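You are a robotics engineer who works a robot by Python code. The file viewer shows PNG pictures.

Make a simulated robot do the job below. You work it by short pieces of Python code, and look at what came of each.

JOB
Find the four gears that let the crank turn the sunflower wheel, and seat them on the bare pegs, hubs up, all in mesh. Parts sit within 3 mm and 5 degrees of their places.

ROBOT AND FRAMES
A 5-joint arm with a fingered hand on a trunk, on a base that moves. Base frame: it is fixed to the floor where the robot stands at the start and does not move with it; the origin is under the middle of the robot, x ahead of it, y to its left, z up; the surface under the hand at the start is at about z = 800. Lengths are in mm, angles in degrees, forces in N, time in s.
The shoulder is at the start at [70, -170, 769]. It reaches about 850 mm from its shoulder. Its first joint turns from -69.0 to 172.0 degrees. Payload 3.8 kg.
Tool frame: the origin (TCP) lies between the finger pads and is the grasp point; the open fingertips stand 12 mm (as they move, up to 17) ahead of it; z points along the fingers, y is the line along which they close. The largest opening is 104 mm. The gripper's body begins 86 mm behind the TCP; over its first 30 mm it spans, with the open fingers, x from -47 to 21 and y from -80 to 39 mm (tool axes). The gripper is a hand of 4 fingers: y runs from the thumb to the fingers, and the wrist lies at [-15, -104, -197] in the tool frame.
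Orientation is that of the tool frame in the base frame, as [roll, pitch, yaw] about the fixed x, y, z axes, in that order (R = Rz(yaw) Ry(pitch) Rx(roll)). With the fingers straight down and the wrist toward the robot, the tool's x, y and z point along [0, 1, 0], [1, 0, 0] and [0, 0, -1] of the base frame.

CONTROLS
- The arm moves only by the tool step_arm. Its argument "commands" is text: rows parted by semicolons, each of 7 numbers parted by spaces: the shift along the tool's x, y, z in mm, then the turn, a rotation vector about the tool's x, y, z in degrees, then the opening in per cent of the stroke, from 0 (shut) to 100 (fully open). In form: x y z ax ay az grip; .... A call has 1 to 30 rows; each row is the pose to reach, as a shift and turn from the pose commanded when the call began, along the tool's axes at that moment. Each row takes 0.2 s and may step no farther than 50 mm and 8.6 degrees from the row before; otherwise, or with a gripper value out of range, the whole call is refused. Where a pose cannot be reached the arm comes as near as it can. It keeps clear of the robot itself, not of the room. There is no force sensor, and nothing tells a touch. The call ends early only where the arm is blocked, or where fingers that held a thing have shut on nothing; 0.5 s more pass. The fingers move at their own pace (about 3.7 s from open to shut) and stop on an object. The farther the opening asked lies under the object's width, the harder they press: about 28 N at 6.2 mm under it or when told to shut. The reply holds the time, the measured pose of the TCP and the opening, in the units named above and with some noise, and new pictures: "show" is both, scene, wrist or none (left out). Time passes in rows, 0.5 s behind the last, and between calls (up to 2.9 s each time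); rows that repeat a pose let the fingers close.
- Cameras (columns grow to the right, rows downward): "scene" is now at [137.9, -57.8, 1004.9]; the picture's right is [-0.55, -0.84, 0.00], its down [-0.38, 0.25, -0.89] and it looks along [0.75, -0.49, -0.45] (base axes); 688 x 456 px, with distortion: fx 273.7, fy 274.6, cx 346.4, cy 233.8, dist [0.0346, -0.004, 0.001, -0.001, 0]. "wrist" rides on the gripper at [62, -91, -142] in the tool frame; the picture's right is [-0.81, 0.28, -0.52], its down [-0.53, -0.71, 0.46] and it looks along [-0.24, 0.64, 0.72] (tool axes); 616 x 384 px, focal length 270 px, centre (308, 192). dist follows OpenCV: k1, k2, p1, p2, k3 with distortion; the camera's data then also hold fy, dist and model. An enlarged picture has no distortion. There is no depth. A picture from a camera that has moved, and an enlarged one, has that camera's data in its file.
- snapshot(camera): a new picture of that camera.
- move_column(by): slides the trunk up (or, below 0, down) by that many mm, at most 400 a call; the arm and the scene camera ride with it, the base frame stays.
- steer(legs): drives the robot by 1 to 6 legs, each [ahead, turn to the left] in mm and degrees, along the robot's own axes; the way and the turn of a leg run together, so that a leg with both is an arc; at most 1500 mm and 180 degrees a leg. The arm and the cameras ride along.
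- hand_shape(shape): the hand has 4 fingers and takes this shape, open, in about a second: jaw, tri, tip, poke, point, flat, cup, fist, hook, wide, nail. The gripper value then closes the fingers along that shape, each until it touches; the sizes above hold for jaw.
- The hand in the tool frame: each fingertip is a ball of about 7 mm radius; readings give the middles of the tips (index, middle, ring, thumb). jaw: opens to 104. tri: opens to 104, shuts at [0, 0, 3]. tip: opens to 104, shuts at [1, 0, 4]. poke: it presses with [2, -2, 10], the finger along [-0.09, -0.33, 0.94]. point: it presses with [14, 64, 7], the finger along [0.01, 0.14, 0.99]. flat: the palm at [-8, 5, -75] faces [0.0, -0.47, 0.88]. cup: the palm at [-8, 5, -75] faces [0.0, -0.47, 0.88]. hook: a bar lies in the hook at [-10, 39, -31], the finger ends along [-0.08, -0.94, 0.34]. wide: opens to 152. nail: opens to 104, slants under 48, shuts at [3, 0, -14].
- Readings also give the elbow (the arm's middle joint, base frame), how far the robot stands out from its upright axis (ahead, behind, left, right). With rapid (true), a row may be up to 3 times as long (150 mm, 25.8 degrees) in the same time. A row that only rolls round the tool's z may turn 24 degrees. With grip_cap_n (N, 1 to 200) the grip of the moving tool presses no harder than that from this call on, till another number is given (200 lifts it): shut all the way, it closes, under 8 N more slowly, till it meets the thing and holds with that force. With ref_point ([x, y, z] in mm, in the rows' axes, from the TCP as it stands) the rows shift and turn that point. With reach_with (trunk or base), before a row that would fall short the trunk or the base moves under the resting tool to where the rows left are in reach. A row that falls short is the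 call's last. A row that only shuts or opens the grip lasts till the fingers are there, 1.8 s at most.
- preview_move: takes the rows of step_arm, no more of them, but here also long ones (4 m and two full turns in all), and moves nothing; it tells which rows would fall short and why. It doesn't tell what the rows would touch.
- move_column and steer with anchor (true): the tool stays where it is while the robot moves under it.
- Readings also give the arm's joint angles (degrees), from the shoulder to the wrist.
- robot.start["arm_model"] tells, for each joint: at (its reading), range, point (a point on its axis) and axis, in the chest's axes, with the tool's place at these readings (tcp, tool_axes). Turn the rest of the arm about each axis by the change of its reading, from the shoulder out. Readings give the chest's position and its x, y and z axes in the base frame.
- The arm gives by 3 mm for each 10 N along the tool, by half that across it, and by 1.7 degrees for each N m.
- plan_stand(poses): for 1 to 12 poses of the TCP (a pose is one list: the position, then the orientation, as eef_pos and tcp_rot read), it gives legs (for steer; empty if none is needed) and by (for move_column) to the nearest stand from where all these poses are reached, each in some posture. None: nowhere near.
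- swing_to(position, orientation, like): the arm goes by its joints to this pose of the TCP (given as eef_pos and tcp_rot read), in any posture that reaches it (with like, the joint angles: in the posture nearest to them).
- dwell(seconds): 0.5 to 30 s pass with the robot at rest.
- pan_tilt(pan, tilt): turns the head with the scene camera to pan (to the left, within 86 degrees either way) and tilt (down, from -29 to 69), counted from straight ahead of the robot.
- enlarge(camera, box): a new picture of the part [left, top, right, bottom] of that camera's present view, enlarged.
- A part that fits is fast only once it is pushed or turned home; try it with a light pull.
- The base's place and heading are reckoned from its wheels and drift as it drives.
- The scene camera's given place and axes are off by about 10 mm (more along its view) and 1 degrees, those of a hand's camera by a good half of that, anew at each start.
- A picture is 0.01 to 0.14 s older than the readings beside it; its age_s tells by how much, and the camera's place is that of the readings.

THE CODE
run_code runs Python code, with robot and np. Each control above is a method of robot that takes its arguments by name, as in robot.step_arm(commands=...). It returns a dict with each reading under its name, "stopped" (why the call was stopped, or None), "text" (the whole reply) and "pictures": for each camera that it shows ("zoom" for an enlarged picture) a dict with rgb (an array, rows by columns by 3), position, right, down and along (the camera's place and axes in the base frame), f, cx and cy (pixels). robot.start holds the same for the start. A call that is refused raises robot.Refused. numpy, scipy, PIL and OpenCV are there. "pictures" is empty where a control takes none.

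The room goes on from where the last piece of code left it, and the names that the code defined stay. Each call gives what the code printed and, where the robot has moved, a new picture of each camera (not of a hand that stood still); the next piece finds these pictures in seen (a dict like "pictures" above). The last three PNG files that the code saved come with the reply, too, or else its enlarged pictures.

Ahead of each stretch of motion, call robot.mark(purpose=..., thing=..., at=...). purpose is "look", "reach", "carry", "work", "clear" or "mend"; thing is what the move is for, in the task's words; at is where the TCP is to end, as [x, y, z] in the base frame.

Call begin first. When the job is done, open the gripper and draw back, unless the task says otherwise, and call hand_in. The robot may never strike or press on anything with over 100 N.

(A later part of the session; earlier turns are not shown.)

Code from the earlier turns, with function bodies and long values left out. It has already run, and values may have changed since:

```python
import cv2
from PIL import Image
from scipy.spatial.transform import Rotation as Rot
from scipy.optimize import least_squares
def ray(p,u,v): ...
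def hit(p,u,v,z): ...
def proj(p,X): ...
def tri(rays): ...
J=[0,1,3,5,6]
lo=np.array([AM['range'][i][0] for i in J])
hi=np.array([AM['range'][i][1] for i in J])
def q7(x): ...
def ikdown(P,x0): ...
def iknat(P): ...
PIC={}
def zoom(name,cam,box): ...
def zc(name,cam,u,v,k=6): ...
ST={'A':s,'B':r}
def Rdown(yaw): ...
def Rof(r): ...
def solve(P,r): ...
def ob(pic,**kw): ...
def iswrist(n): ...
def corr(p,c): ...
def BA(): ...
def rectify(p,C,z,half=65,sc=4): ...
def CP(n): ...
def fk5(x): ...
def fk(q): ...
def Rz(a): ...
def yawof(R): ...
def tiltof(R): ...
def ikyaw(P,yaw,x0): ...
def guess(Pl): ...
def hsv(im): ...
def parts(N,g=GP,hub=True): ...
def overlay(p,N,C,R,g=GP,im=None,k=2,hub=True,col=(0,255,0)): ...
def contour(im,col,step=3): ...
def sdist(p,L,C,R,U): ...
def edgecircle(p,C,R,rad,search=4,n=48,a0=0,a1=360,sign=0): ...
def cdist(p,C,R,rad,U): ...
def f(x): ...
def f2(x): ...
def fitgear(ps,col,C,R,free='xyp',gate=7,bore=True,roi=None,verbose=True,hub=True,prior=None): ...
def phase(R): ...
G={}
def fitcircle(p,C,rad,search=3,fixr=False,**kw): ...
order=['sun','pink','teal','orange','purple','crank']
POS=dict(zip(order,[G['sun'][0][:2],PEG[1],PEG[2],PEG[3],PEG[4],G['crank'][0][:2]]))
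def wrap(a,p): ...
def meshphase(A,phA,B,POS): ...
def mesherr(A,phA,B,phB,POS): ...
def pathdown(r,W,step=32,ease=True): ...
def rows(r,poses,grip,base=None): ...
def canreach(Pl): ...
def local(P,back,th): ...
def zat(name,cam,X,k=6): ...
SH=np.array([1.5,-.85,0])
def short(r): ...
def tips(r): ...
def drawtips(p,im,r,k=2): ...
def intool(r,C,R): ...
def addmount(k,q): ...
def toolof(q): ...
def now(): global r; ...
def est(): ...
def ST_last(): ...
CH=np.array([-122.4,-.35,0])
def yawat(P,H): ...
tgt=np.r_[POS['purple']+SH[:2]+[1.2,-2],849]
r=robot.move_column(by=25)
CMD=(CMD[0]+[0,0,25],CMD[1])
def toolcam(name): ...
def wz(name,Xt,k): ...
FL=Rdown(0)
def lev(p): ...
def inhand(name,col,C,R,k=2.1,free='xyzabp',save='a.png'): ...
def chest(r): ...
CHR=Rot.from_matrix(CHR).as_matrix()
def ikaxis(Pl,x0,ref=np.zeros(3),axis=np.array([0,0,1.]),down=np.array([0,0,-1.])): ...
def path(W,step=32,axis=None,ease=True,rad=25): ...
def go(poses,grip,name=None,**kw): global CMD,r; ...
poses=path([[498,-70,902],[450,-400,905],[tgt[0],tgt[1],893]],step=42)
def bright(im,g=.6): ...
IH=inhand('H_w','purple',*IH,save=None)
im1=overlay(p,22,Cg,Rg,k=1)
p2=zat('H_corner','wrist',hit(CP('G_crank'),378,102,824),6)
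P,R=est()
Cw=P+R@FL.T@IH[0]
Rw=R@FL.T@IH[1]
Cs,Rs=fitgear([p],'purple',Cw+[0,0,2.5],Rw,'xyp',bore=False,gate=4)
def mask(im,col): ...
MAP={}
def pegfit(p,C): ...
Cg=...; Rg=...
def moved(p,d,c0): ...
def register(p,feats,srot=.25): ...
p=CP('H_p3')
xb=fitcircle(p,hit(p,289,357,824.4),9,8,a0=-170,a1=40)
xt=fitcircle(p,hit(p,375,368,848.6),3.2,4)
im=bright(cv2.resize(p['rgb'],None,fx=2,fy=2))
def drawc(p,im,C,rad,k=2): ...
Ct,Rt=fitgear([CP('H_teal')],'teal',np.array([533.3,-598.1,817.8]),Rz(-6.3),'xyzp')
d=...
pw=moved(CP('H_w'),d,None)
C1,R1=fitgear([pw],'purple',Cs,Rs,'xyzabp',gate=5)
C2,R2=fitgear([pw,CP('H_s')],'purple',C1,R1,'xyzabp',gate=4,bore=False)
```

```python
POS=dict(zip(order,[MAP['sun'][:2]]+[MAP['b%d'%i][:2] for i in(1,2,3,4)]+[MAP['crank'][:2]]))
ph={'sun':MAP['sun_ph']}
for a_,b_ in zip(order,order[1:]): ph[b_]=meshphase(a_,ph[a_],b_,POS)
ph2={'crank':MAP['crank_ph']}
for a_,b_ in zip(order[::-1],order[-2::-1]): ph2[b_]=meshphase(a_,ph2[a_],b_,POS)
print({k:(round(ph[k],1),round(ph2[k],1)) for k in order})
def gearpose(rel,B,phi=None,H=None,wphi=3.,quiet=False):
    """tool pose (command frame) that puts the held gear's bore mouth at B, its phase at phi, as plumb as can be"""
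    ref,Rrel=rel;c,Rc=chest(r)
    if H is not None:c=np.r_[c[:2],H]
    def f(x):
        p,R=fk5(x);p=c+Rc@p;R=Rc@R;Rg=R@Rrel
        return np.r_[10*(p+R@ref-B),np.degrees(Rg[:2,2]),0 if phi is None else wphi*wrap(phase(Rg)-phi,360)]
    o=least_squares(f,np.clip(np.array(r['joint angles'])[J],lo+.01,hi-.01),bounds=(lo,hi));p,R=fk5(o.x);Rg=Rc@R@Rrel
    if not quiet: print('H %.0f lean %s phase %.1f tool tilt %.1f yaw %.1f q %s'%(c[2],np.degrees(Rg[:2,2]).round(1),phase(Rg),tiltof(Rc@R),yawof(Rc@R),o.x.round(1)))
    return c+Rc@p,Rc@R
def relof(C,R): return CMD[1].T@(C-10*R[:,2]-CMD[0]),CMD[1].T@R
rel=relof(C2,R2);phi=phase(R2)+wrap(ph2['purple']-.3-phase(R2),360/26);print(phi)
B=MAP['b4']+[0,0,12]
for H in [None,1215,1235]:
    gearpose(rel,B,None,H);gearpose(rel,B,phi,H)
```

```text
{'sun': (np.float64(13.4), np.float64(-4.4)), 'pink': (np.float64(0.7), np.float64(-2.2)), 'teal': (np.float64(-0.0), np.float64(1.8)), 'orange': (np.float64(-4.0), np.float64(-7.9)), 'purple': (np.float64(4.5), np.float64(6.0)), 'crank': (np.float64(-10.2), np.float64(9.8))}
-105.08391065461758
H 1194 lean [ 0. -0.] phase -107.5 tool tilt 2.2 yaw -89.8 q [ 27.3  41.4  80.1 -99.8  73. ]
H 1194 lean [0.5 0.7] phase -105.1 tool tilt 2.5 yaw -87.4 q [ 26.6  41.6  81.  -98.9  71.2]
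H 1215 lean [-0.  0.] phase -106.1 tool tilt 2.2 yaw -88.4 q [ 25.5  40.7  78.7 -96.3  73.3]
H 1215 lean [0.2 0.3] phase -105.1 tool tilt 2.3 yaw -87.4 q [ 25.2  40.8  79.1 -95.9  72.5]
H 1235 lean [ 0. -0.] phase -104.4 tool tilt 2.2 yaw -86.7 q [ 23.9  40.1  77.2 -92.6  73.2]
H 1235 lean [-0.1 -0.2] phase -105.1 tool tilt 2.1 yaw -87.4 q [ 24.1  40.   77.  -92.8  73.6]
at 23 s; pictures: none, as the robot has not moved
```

```python
def gearpath(rel,Bs,phi,n0=3):
    """first blend from the commanded pose to the pose for Bs[0] in n0 rows, then one row for each further point"""
    T=[gearpose(rel,B,phi,quiet=i<len(Bs)-1) for i,B in enumerate(Bs)]
    dr=Rot.from_matrix(T[0][1]@CMD[1].T).as_rotvec()
    return [(CMD[0]+(T[0][0]-CMD[0])*t,Rot.from_rotvec(dr*t).as_matrix()@CMD[1]) for t in np.arange(1,n0+1)/n0]+T[1:]
go(gearpath(rel,[MAP['b4']+[0,0,29.5]],phi,4),0,'I')
def expect(rel):
    Rg=CMD[1]@rel[1];return CMD[0]+CMD[1]@rel[0]+10*Rg[:,2],Rg
Ce,Re=expect(rel)
pw=zat('I_w','wrist',Ce,2.0);pt=zat('I_teal','wrist',MAP['teal'],3.0);p3=zat('I_p3','wrist',MAP['b3']+[0,0,10],6);pc=zat('I_corner','wrist',MAP['corner'],6);ps=zat('I_s','scene',np.r_[POS['purple']+[10,40],850])
Ct,Rt=fitgear([pt],'teal',np.array([533.3,-598.1,817.8]),Rz(-6.3),'xyzp')
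Image.fromarray(bright(np.vstack([np.hstack([pw['rgb'],overlay(pt,22,Ct,Rt,k=1)]),np.hstack([p3['rgb'],pc['rgb']])]))).save('a.png')
Image.fromarray(overlay(ps,26,Ce,Re)).save('b.png')
```

```text
H 1194 lean [0.8 1. ] phase -105.1 tool tilt 2.6 yaw -87.4 q [  27.9   42.2   82.3 -101.3   70.1]
stopped None | eef [381.2, -556.9, 878.4] [177.6, -0.4, 2.6] fk [ 382.6 -556.4  878.4] w 13.6 chest [-123.3, -0.4, 1193.9] 
 tips [[8.9, 13.4, 4.2], [-8.8, 12.1, 4.4], [-26.0, -4.5, -65.6], [-0.4, -16.4, 3.2]] q [28.3, 42.1, 0.0, 81.7, 0.0, -101.2, 69.7]
 est [ 381.645 -556.907  878.384] est-cmd [ 0.239 -1.033 -0.213] [0.203 0.176 0.064]
teal d [ 0.868  0.157 -1.475 -0.061  0.477] sd [0.12 0.14 0.23 0.04 0.13] n 577 med 0.46
at 25 s; pictures: scene, wrist, a.png, b.png
```

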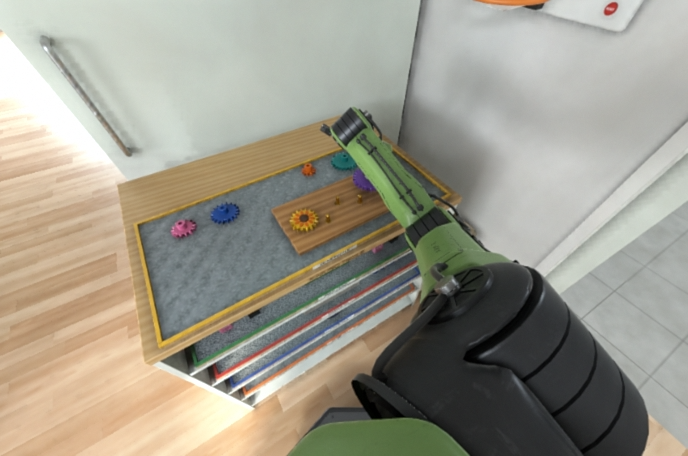

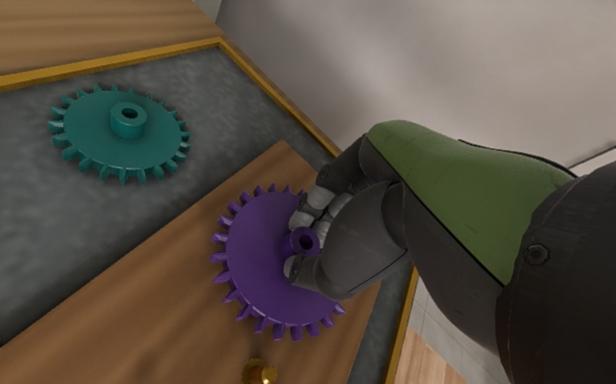

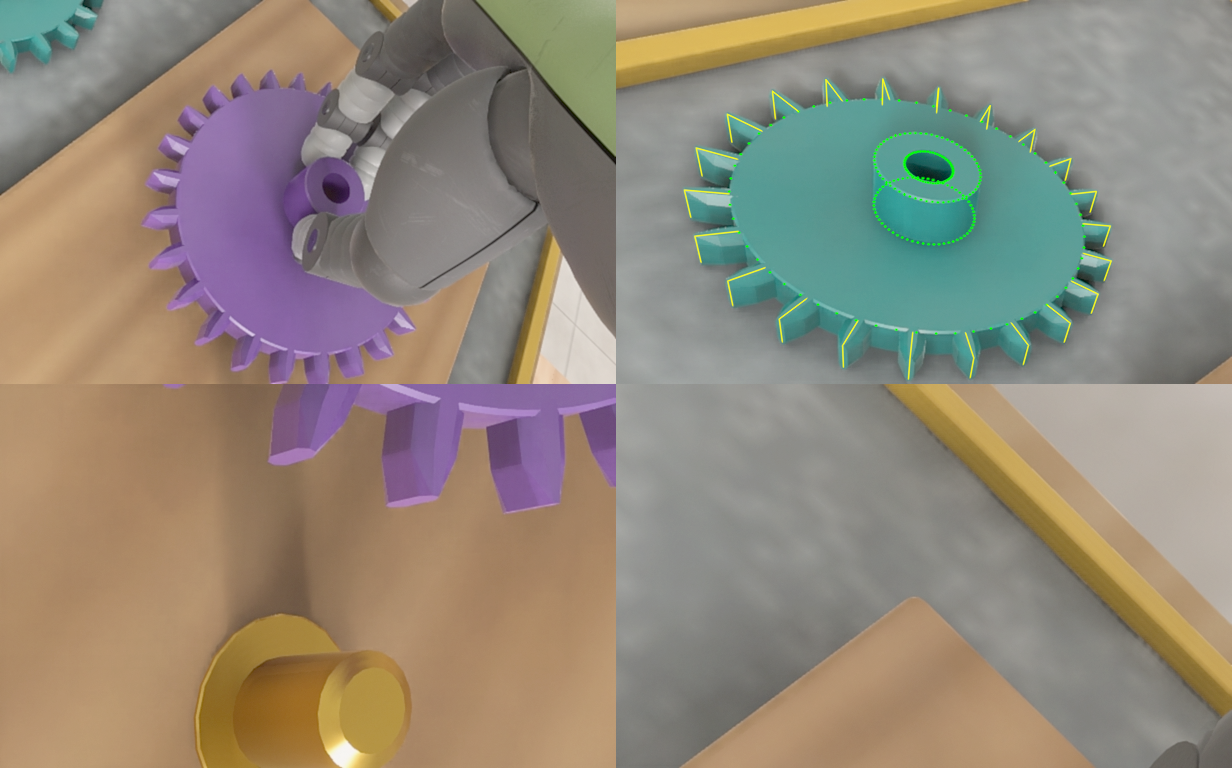

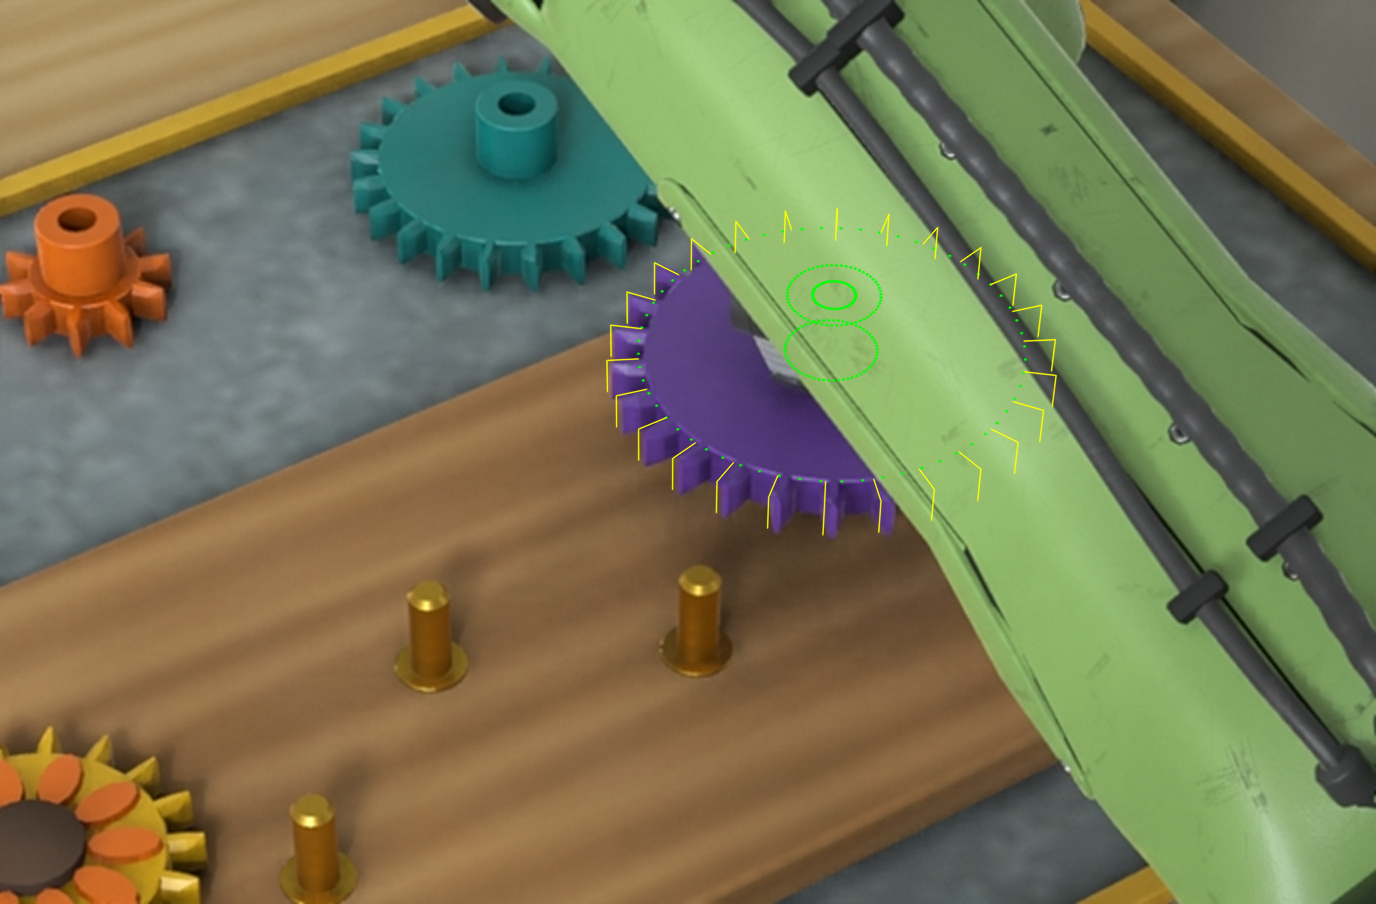

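```python
xb=fitcircle(p3,hit(p3,272,327,824.4),8.9,6,a0=-170,a1=60,fixr=True);xt=fitcircle(p3,hit(p3,372,327,848.6),2.9,3);print(xb,xt,hit(p3,372,327,848.6))
im=bright(cv2.resize(p3['rgb'],None,fx=2,fy=2));drawc(p3,im,np.r_[xb[0][:2],824.4],xb[0][2]);drawc(p3,im,np.r_[xt[0][:2],848.6],xt[0][2]);drawc(p3,im,np.r_[xt[0][:2],824.4],4.5);drawc(p3,im,np.r_[xt[0][:2],846.8],4.5)
d=register(p3,[(MAP['teal'],Ct,.3,2),(MAP['b3'],np.r_[xb[0][:2],824.4],.3,99),(MAP['b3']+[0,0,24.2],np.r_[xt[0][:2],848.6],.3,99),(MAP['corner'],hit(pc,298,213,823.5),.6,99)])
pw=moved(CP('I_w'),d,None)
C1,R1=fitgear([pw],'purple',Ce,Re,'xyzabp',gate=5);print(C1,np.degrees(R1[:2,2]),phase(R1))
C2,R2=fitgear([pw,ps],'purple',C1,R1,'xyzabp',gate=4,bore=False);print(C2,np.degrees(R2[:2,2]),phase(R2))
print('bore bottom - peg',C1-10*R1[:,2]-MAP['b4'],C2-10*R2[:,2]-MAP['b4'])
Image.fromarray(im).save('a.png')
```

```text
(array([ 359.904, -486.554,    8.894]), 37, np.float64(0.9465633271750923)) (array([ 360.088, -486.404,    3.361]), 32, np.float64(0.2086799748161604)) [ 360.13  -486.387  848.6  ]
reg [ 3.061 -1.965  2.084 -0.172  0.009 -0.233] res [0.811 0.432 0.514 2.136]
purple d [-1.079  0.368  0.787  0.51  -0.036  0.648 -0.304] sd [0.09 0.13 0.24 0.16 0.16 0.07 0.13] n 396 med 0.33
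[ 382.517 -557.835  864.685] [0.734 0.504] -104.49047657203776
purple d [-0.332 -0.459 -0.872 -0.168 -0.146  0.058  0.161] sd [0.05 0.08 0.15 0.19 0.16 0.06 0.1 ] n 466 med 0.40
[ 382.185 -558.294  863.812] [0.588 0.671] -104.43450126614393
bore bottom - peg [-1.071  0.458 30.286] [-1.377 -0.03  29.413]
at 25 s; pictures: a.png
```

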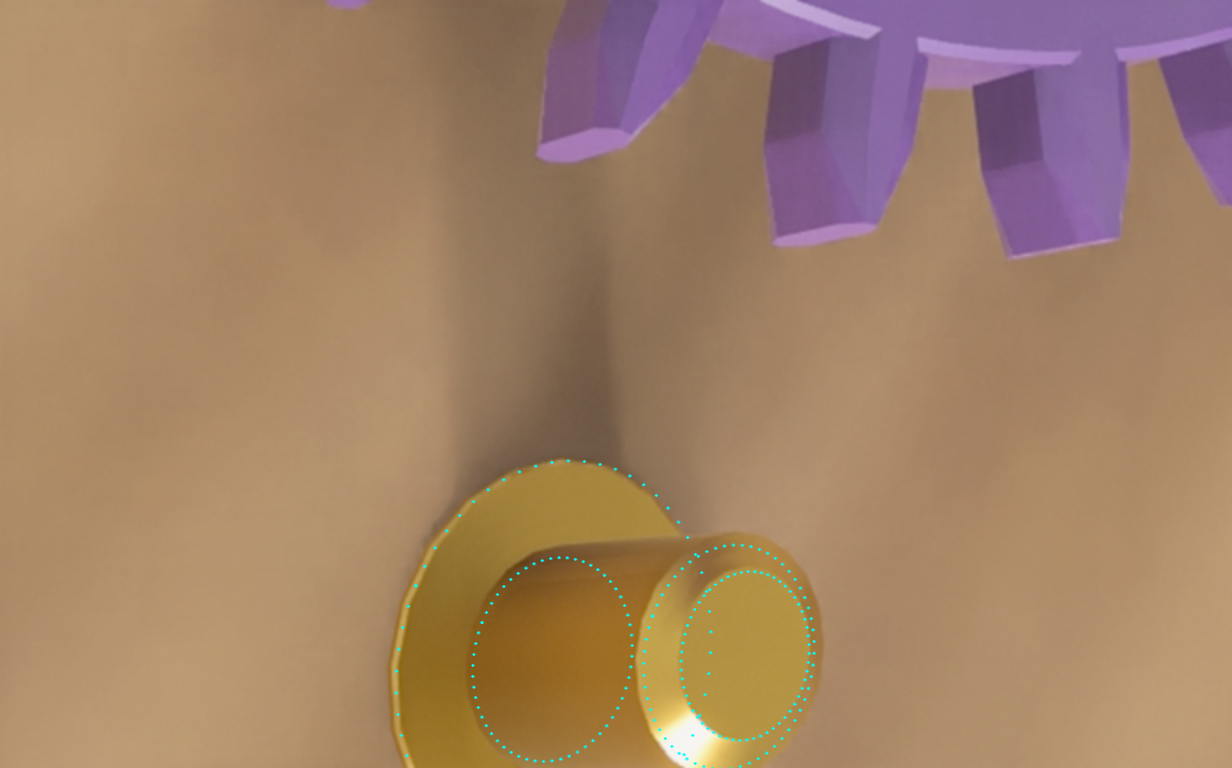

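```python
rel=relof((C1+2*C2)/3,R2)
phi=-105.6
go(gearpath(rel,[MAP['b4']+[0,0,z] for z in (26.5,24.5,22.5,20.5,18)],phi,2),0,'J')
def meas4(tag,rel):
    Ce,Re=expect(rel)
    pw=zat(tag+'_w','wrist',Ce,2.0);pt=zat(tag+'_teal','wrist',MAP['teal'],3.0);p3=zat(tag+'_p3','wrist',MAP['b3']+[0,0,10],6);ps=zat(tag+'_s','scene',np.r_[POS['purple']+[10,40],850])
    Ct,Rt=fitgear([pt],'teal',np.array([533.8,-598.1,817.]),Rz(-6.3),'xyzp')
    xt=fitcircle(p3,np.r_[(MAP['b3']+Ct-MAP['teal'])[:2]+[.4,.3],848.6],3.36,8,fixr=True);print(xt)
    d=register(p3,[(MAP['teal'],Ct,.3,1.),(MAP['b3']+[0,0,24.2],np.r_[xt[0][:2],848.6],.25,99)])
    pw=moved(pw,d,None)
    C1,R1=fitgear([pw],'purple',Ce,Re,'xyzabp',gate=6)
    C2,R2=fitgear([pw,ps],'purple',C1,R1,'xyzabp',gate=4,bore=False);print(C2,np.degrees(R2[:2,2]),phase(R2))
    print('bore bottom - peg',C1-10*R1[:,2]-MAP['b4'],C2-10*R2[:,2]-MAP['b4'])
    im=np.ascontiguousarray(p3['rgb']).copy();drawc(p3,im,np.r_[xt[0][:2],848.6],xt[0][2],1)
    Image.fromarray(np.vstack([bright(np.hstack([overlay(pw,26,C2,R2,k=1),im])),np.pad(overlay(ps,26,C2,R2,k=1),((0,0),(0,544),(0,0)))])).save('a.png')
    return C2,R2
C2,R2=meas4('J',rel)
```

```text
H 1194 lean [0. 0.] phase -105.6 tool tilt 2.3 yaw -88.6 q [  27.5   41.7   80.7 -100.    71.7]
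stopped None | eef [382.9, -558.1, 865.0] [178.3, -1.1, 1.7] fk [ 383.3 -557.4  866.5] w 13.7 chest [-123.3, -0.4, 1193.9] 
 tips [[8.9, 13.4, 4.2], [-8.8, 12.1, 4.4], [-26.0, -4.5, -65.6], [-0.4, -16.4, 3.2]] q [27.9, 41.6, 0.0, 80.1, 0.0, -99.7, 71.1]
 est [ 382.55  -557.804  865.608] est-cmd [ 0.074 -1.556 -1.301] [0.141 0.236 0.353]
teal d [-1.003  0.675 -1.344  0.035  0.605] sd [0.11 0.13 0.21 0.04 0.13] n 581 med 0.49
(array([ 359.016, -485.882,    3.415]), 37, np.float64(0.1535795126744332))
reg [ 3.998 -2.7    2.662 -0.102 -0.105 -0.138] res [0.642 0.272]
purple d [ 0.176 -0.096  0.024  0.531 -0.604  0.618 -0.052] sd [0.08 0.13 0.24 0.17 0.16 0.07 0.13] n 395 med 0.32
purple d [-0.245 -0.326 -0.642 -0.134 -0.014  0.007  0.292] sd [0.05 0.07 0.14 0.19 0.16 0.06 0.09] n 461 med 0.39
[ 383.395 -558.796  851.782] [-0.593 -0.364] -104.97640936152303
bore bottom - peg [ 0.281 -0.003 18.025] [ 0.039 -0.352 17.383]
at 26 s; pictures: scene, wrist, a.png
```

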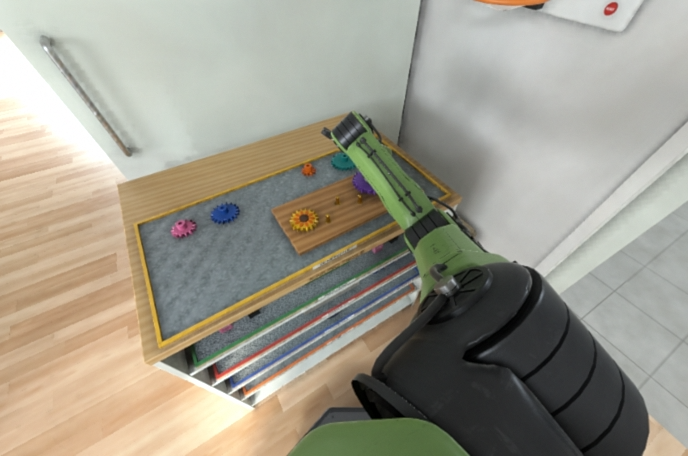

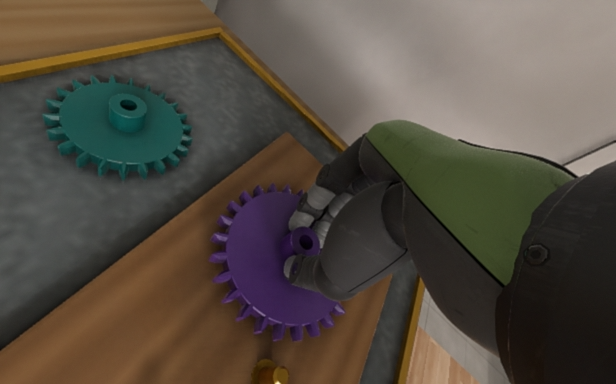

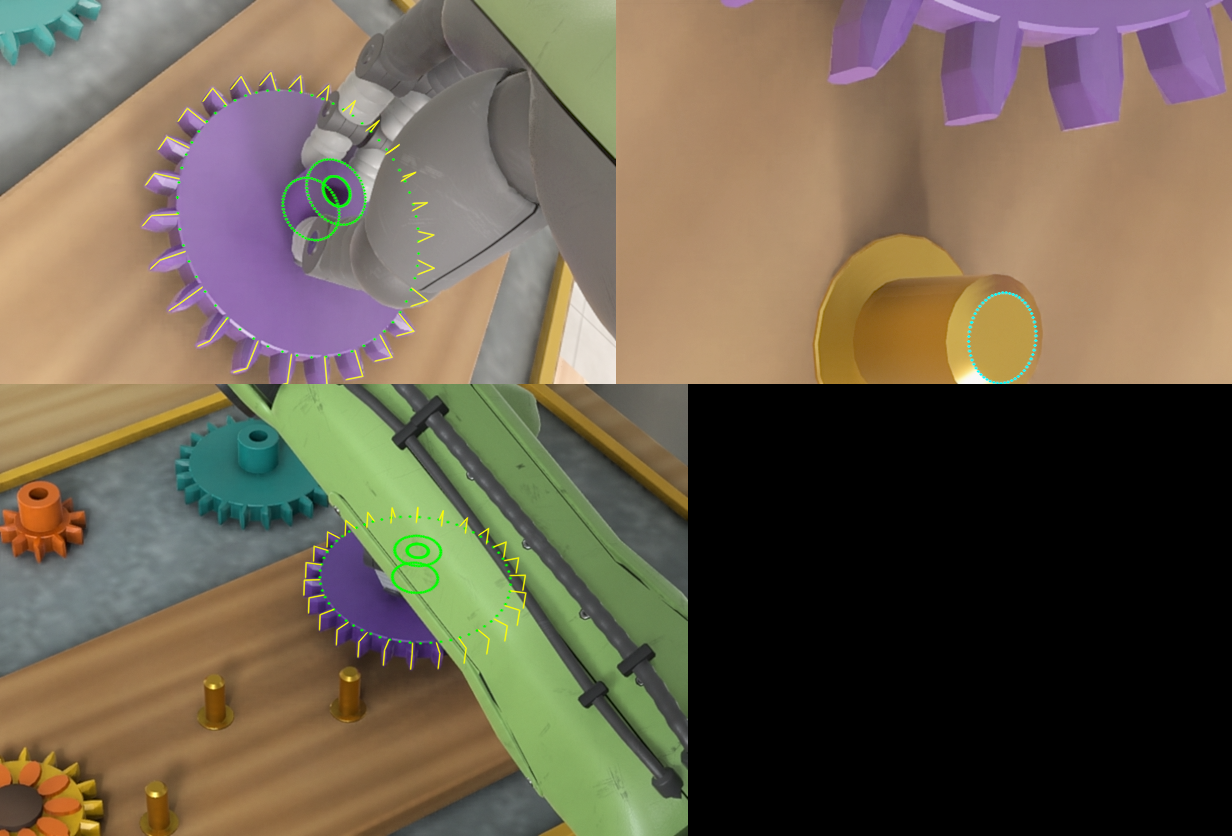

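```python
rel=relof(C2,R2)
go(gearpath(rel,[MAP['b4']+[0,0,z] for z in (14,11,8.5,6,3.5,1.5,0,-.7)],-105.2,1),0,'K')
C2,R2=meas4('K',rel)
p=zat('K_hub','wrist',C2+[-3,2,12],6);Image.fromarray(bright(p['rgb'])).save('b.png')
```

```text
H 1194 lean [-0.7 -0.9] phase -105.2 tool tilt 1.9 yaw -88.8 q [ 26.6  40.9  78.9 -97.7  72.8]
stopped None | eef [383.1, -557.7, 848.8] [178.7, -1.3, 1.3] fk [ 384.3 -557.5  849.8] w 13.7 chest [-123.5, -0.1, 1193.9] 
 tips [[8.9, 13.4, 4.2], [-9.9, 11.8, 3.8], [-26.0, -4.5, -65.6], [-0.7, -17.0, 2.6]] q [27.0, 40.9, 0.0, 78.4, 0.0, -97.3, 72.5]
 est [ 383.284 -558.112  849.111] est-cmd [ 0.866 -1.972  0.263] [ 0.034 -0.079  0.108]
teal d [ 0.254 -1.178 -1.657 -0.045  0.564] sd [0.1  0.12 0.17 0.03 0.13] n 598 med 0.51
(array([ 360.516, -487.577,    3.461]), 35, np.float64(0.49279515268490726))
reg [ 2.804 -0.99   2.955 -0.092 -0.101 -0.129] res [0.728 0.272]
purple d [ 0.431 -0.354  1.846 -0.207  0.101 -0.087  0.441] sd [0.09 0.13 0.25 0.21 0.18 0.07 0.15] n 398 med 0.46
purple d [-0.103 -0.093 -0.206 -0.342  0.185  0.     0.495] sd [0.05 0.08 0.15 0.21 0.17 0.07 0.1 ] n 460 med 0.45
[ 383.673 -558.99   835.338] [-0.365 -0.374] -105.2382802645761
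bore bottom - peg [ 0.412 -0.39   1.146] [ 0.277 -0.544  0.939]
at 28 s; pictures: scene, wrist, a.png, b.png
```

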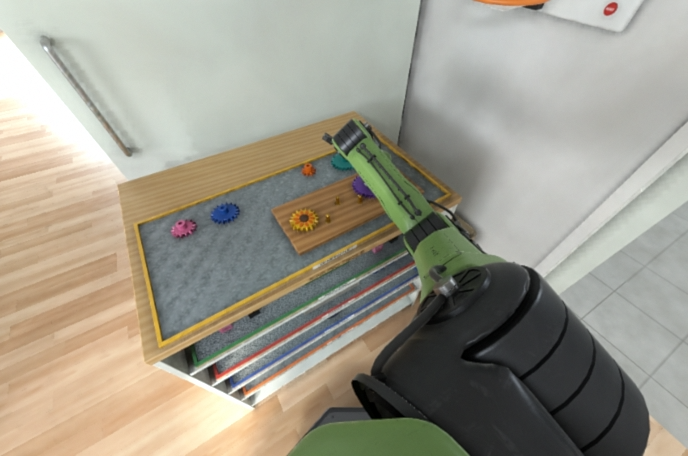

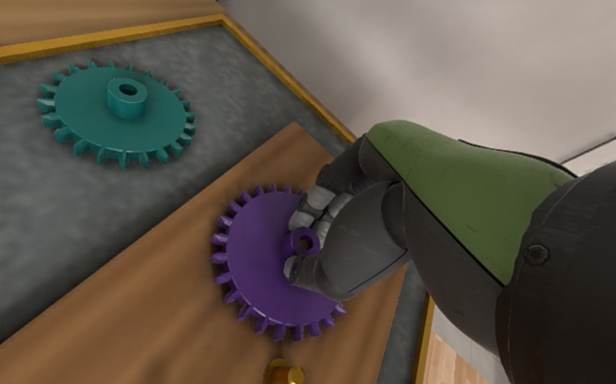

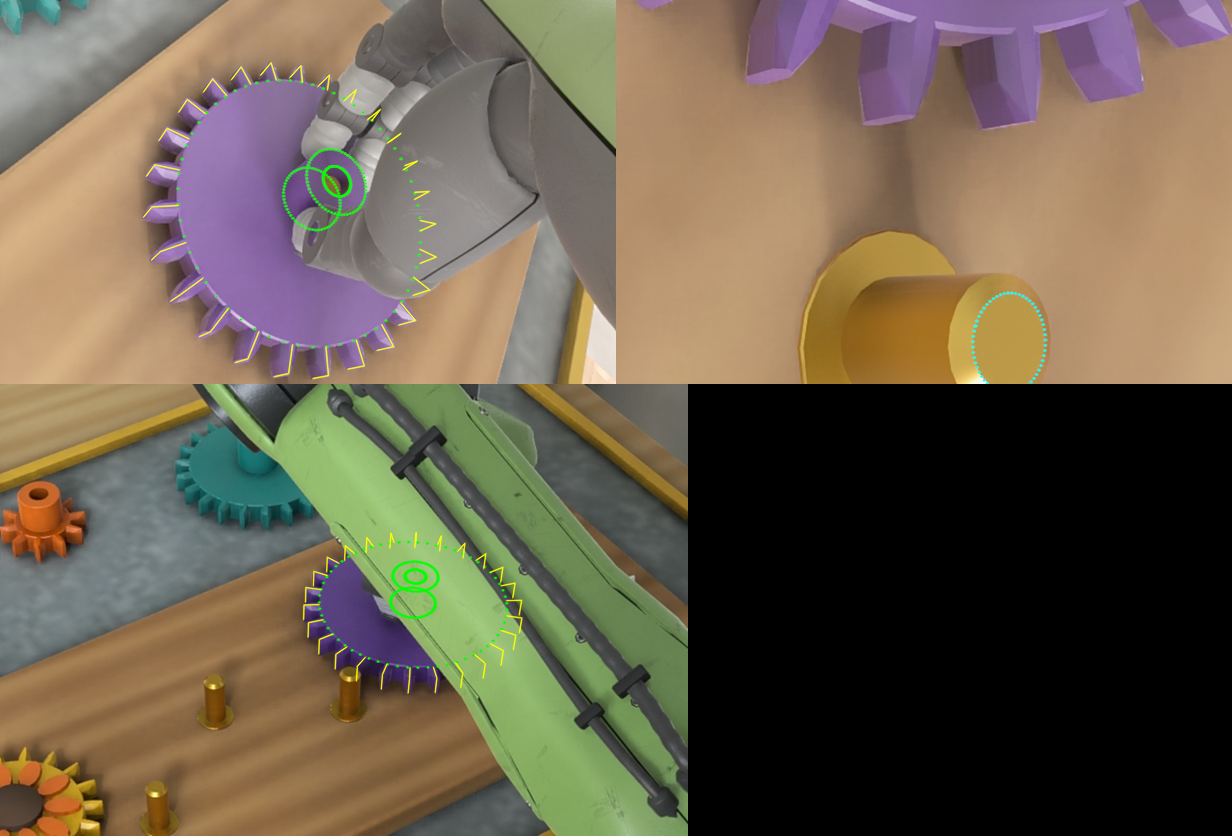

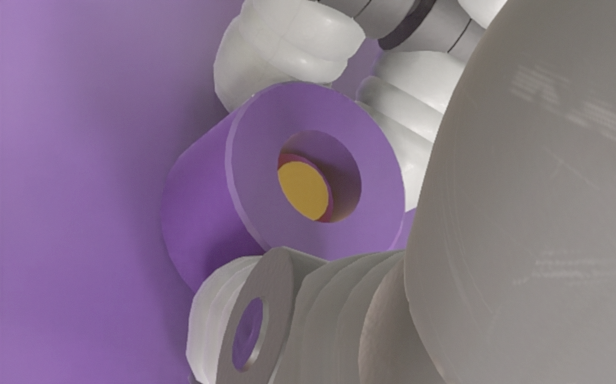

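```python
p=zat('K_pink','scene',G['pink'][0]+[-10,-45,0]);Cp,Rp=fitgear([p],'pink',G['pink'][0]*[1,1,0]+SH+[0,0,819.2],Rz(G['pink'][1]),gate=4);print(Cp,phase(Rp))
MAP['pink']=Cp;MAP['pink_ph']=phase(Rp)
P0=CMD[0].copy()
robot.mark(purpose='clear',thing='purple gear',at=[P0[0],P0[1],875])
go([CMD],38)
robot.mark(purpose='reach',thing='pink gear',at=[Cp[0],Cp[1],833])
poses=path([[P0[0],P0[1],897],[520,-300,895],[Cp[0]-4,Cp[1]-8,885],[Cp[0],Cp[1],860]],step=42,rad=14)
print(np.array([a for a,_ in poses[:4]]))
go(poses,38,'L')
```

```text
pink d [ 1.84   0.075 -0.192  0.649] sd [0.11 0.07 0.18 0.12] n 205 med 0.44
[637.027 -86.177 819.2  ] -11.445104072334741
stopped None | eef [383.0, -556.6, 848.8] [178.7, -1.3, 1.3] fk [ 383.3 -557.7  848.5] w 39.5 chest [-123.5, -0.3, 1193.9] 
 tips [[8.0, 26.5, 4.5], [-8.1, 27.1, 4.0], [-25.1, -7.3, -56.3], [-0.1, -28.5, 3.7]] q [26.9, 40.9, 0.0, 78.3, 0.0, -97.3, 72.5]
 est [ 382.883 -557.389  848.821] est-cmd [ 0.465 -1.249 -0.028] [ 0.079 -0.004  0.1  ]
rows 21 worst ik 0.00 end q [ 58.8  -5.4  39.7 -61.7  -4.7] yaw 8.3
[[ 382.419 -556.14   864.84 ]
 [ 384.152 -552.913  884.32 ]
 [ 391.753 -538.762  894.955]
 [ 401.146 -521.274  896.571]]
stopped None | eef [638.0, -86.4, 858.7] [-179.7, 0.1, 98.4] fk [638.2 -87.6 859.6] w 38.7 chest [-123.0, -0.2, 1193.9] 
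 tips [[8.0, 26.5, 4.5], [-7.0, 26.4, 4.1], [-25.6, -7.1, -55.0], [0.0, -27.5, 2.4]] q [59.6, -5.3, 0.0, 38.1, 0.0, -61.2, -4.8]
 est [638.268 -86.431 859.3  ] est-cmd [ 1.242 -0.254 -0.7  ] [-0.156  0.258  0.116]
at 34 s; pictures: scene, wrist, 182_zoom.png
```

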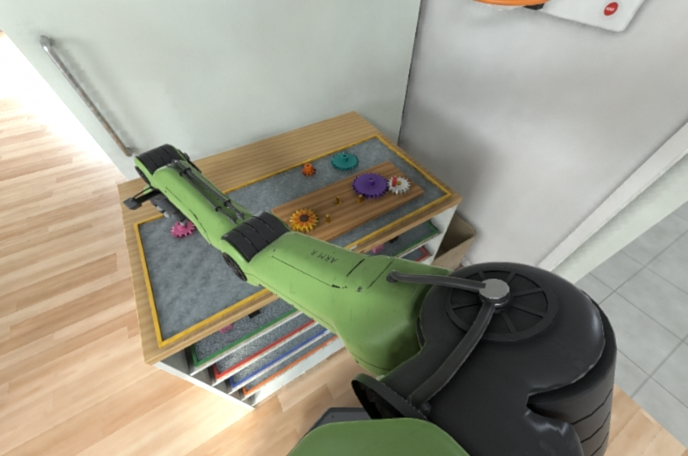

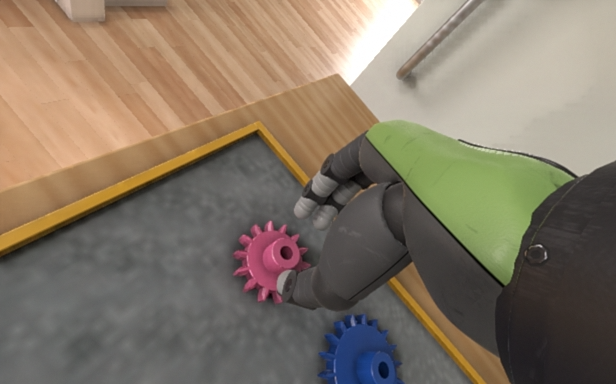

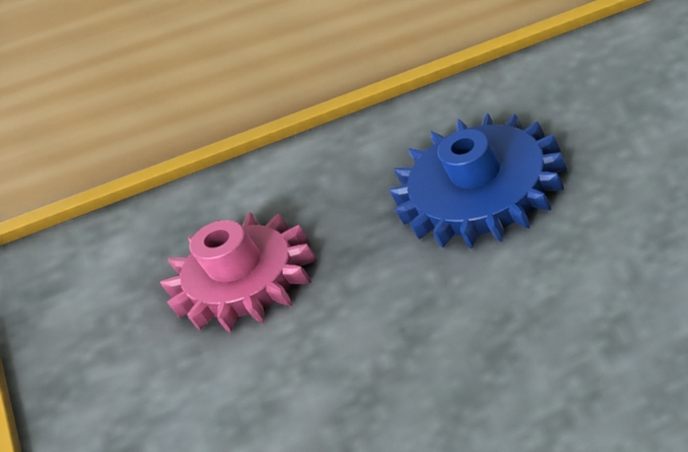

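```python
p=zat('L_s','scene',np.r_[365,-570,835.])
Cg,Rg=fitgear([p],'purple',np.r_[POS['purple'],835.],Rz(-105.2),gate=4);PH={'purple':phase(Rg),'sun':MAP['sun_ph']}
Cg,Rg=fitgear([p],'crank',MAP['crank'],Rz(MAP['crank_ph']),gate=3,bore=False,hub=False);PH['crank']=phase(Rg)
print(PH,mesherr('purple',PH['purple'],'crank',PH['crank'],POS))
Image.fromarray(cv2.resize(p['rgb'],None,fx=2,fy=2,interpolation=cv2.INTER_CUBIC)).save('b.png')
def tohand(C,R):
    P,Rt=est();return FL@Rt.T@(C-[0,0,2.3]-P),FL@Rt.T@R
IH=inhand('L_w','pink',*tohand(MAP['pink'],Rz(MAP['pink_ph'])),k=3.5,free='xyzp')
P,Rt=est();print(P+Rt@FL.T@IH[0])
```

```text
purple d [ 0.778 -0.962  0.154  0.498] sd [0.09 0.09 0.1  0.1 ] n 297 med 0.51
crank d [ 0.026  0.137 -0.061  0.724] sd [0.09 0.12 0.15 0.11] n 147 med 0.28
{'purple': np.float64(-105.04624069883698), 'sun': np.float64(13.439767600052773), 'crank': np.float64(9.765084079469002)} -0.27191982176252705
pink d [-1.003 -0.665  0.199  0.017  1.088] sd [0.18 0.12 0.4  0.05 0.17] n 390 med 0.38
 in hand (fwd,left,up) [ -1.989  -0.146 -42.205] axis lean deg [-0.277 -0.117] phase -19.84
[636.132 -86.981 817.105]
at 34 s; pictures: b.png, a.png
```

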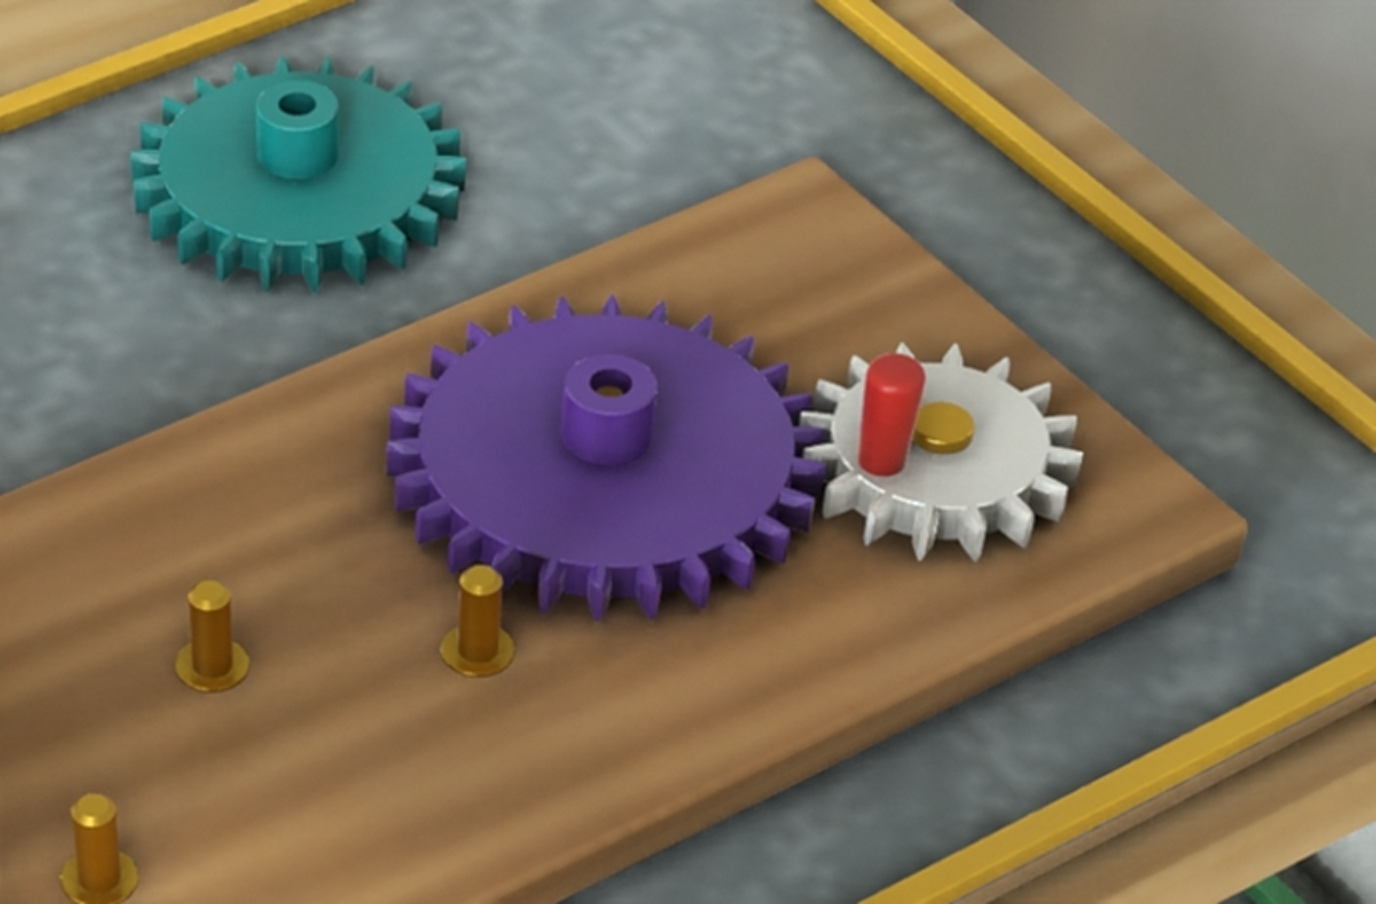

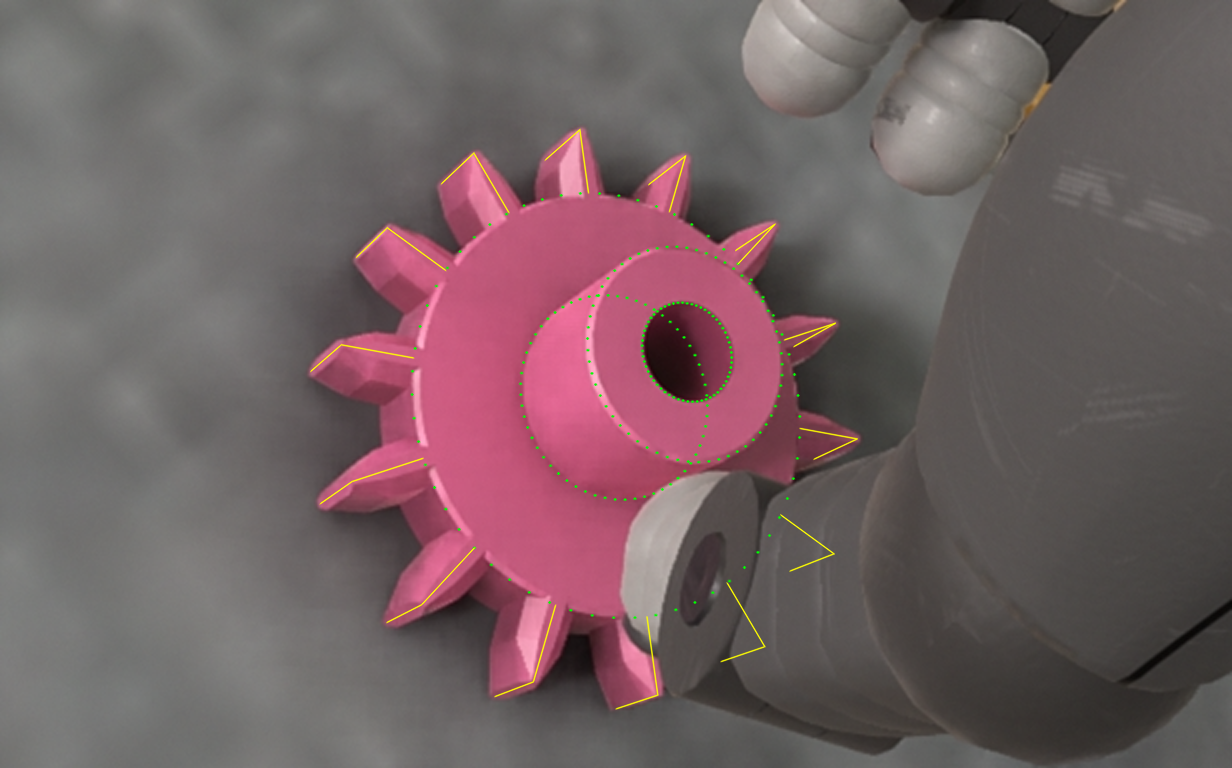

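```python
def grasp(col,IH,tag,k):
    P,Rt=est();Cw=Rt@FL.T@IH[0]
    T=CMD[0]+Cw-Rz(yawof(Rt))@np.array([-1.3,-1.2,-15.9])
    poses=path([T],step=10)
    go(poses+[poses[-1]],[38]*len(poses)+[0],tag,grip_cap_n=15)
    return inhand(tag+'_w',col,np.array([-1.6,-1.2,-15.9]),Rz(phase(IH[1])),k=k)
IH=grasp('pink',IH,'M',3.2)
```

```text
rows 4 worst ik 0.00 end q [ 58.4  -5.4  35.2 -56.8  -4.7] yaw 8.3
stopped None | eef [637.3, -85.8, 833.9] [-179.8, 0.1, 98.4] fk [637.2 -85.1 834. ] w 11.8 chest [-123.4, -0.2, 1193.9] 
 tips [[10.6, 12.5, 5.6], [-8.8, 13.2, 4.1], [-26.0, -6.4, -60.0], [-0.1, -17.1, 3.2]] q [59.1, -5.4, 0.0, 33.9, 0.0, -56.3, -4.8]
 est [637.033 -85.537 834.081] est-cmd [ 1.032 -0.188  0.375] [-0.122  0.108  0.141]
pink d [-1.059 -1.615 -0.452 -0.2    1.023  0.578  1.256] sd [0.18 0.13 0.34 0.19 0.18 0.1  0.18] n 314 med 0.35
 in hand (fwd,left,up) [ -2.659  -2.815 -16.352] axis lean deg [1.023 0.2  ] phase -19.26
at 37 s; pictures: scene, wrist, a.png
```

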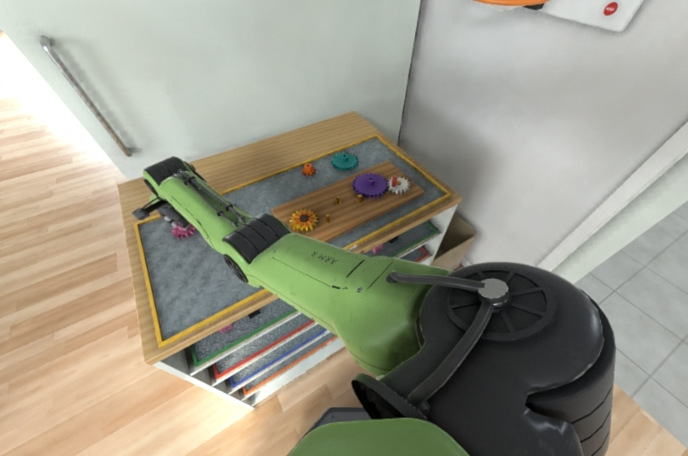

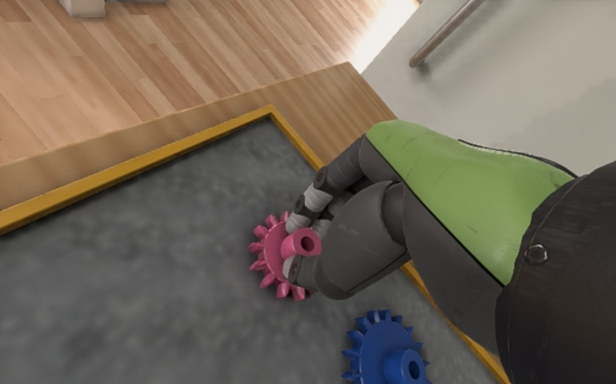

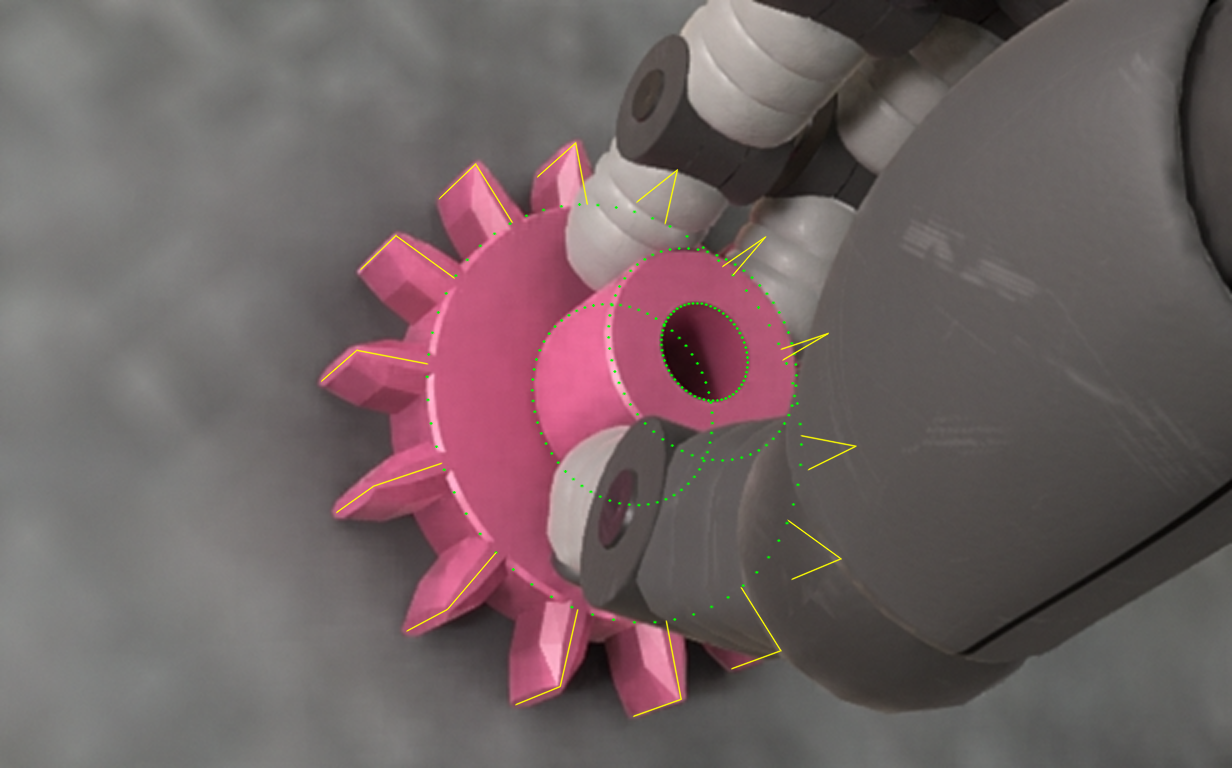

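```python
def hovertarget(col,IH,dz=34,bias=np.array([-1.2,1.5,0])):
    B=np.r_[POS[col],824.4+dz];y=yawat(B+[0,0,24],r['chest position'][2])[0]+phase(CHR)
    return B-Rz(y)@(IH[0]+[0,0,2.3-10])+bias
T=hovertarget('pink',IH);P0=CMD[0].copy()
robot.mark(purpose='carry',thing='pink gear',at=[round(T[0],1),round(T[1],1),849])
go(path([[P0[0],P0[1],885],[T[0]+22,T[1]+24,890],T],step=40,rad=18),0,'N')
IH=inhand('N_w','pink',*IH,k=3.2,save=None)
P,Rt=est();Ce=P+Rt@FL.T@IH[0]+[0,0,2.3];Re=Rt@FL.T@IH[1];print(Ce,phase(Re))
ps=zat('N_s','scene',np.r_[POS['pink'],850]);psun=zat('N_sun','wrist',MAP['sun'],3.2)
Image.fromarray(overlay(ps,14,Ce,Re)).save('b.png');Image.fromarray(np.hstack([psun['rgb'],overlay(lev(toolcam('N_w')),14,*IH,k=1)])).save('a.png')
```

```text
rows 16 worst ik 0.00 end q [  18.5   29.6  113.2 -109.    51.2] yaw -55.1
stopped None | eef [376.8, -374.6, 883.4] [-180.0, 0.2, 35.0] fk [ 377.7 -374.3  882.5] w 10.4 chest [-123.2, -0.4, 1193.9] 
 tips [[7.6, 12.1, 4.4], [-8.8, 12.5, 4.4], [-24.7, -4.0, -66.2], [1.2, -16.8, 3.7]] q [18.8, 29.6, 0.0, 112.8, 0.0, -108.8, 50.9]
 est [ 376.876 -374.916  883.001] est-cmd [ 1.042 -1.453  0.548] [-0.045  0.106  0.161]
pink d [-0.877  0.152  0.766 -1.813  0.342 -2.364 -0.258] sd [0.18 0.14 0.36 0.2  0.22 0.12 0.18] n 322 med 0.50
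 in hand (fwd,left,up) [ -3.536  -2.663 -15.586] axis lean deg [1.365 2.012] phase -21.64
[ 372.637 -373.563  869.721] -76.58694044109852
at 41 s; pictures: scene, wrist, b.png, a.png
```

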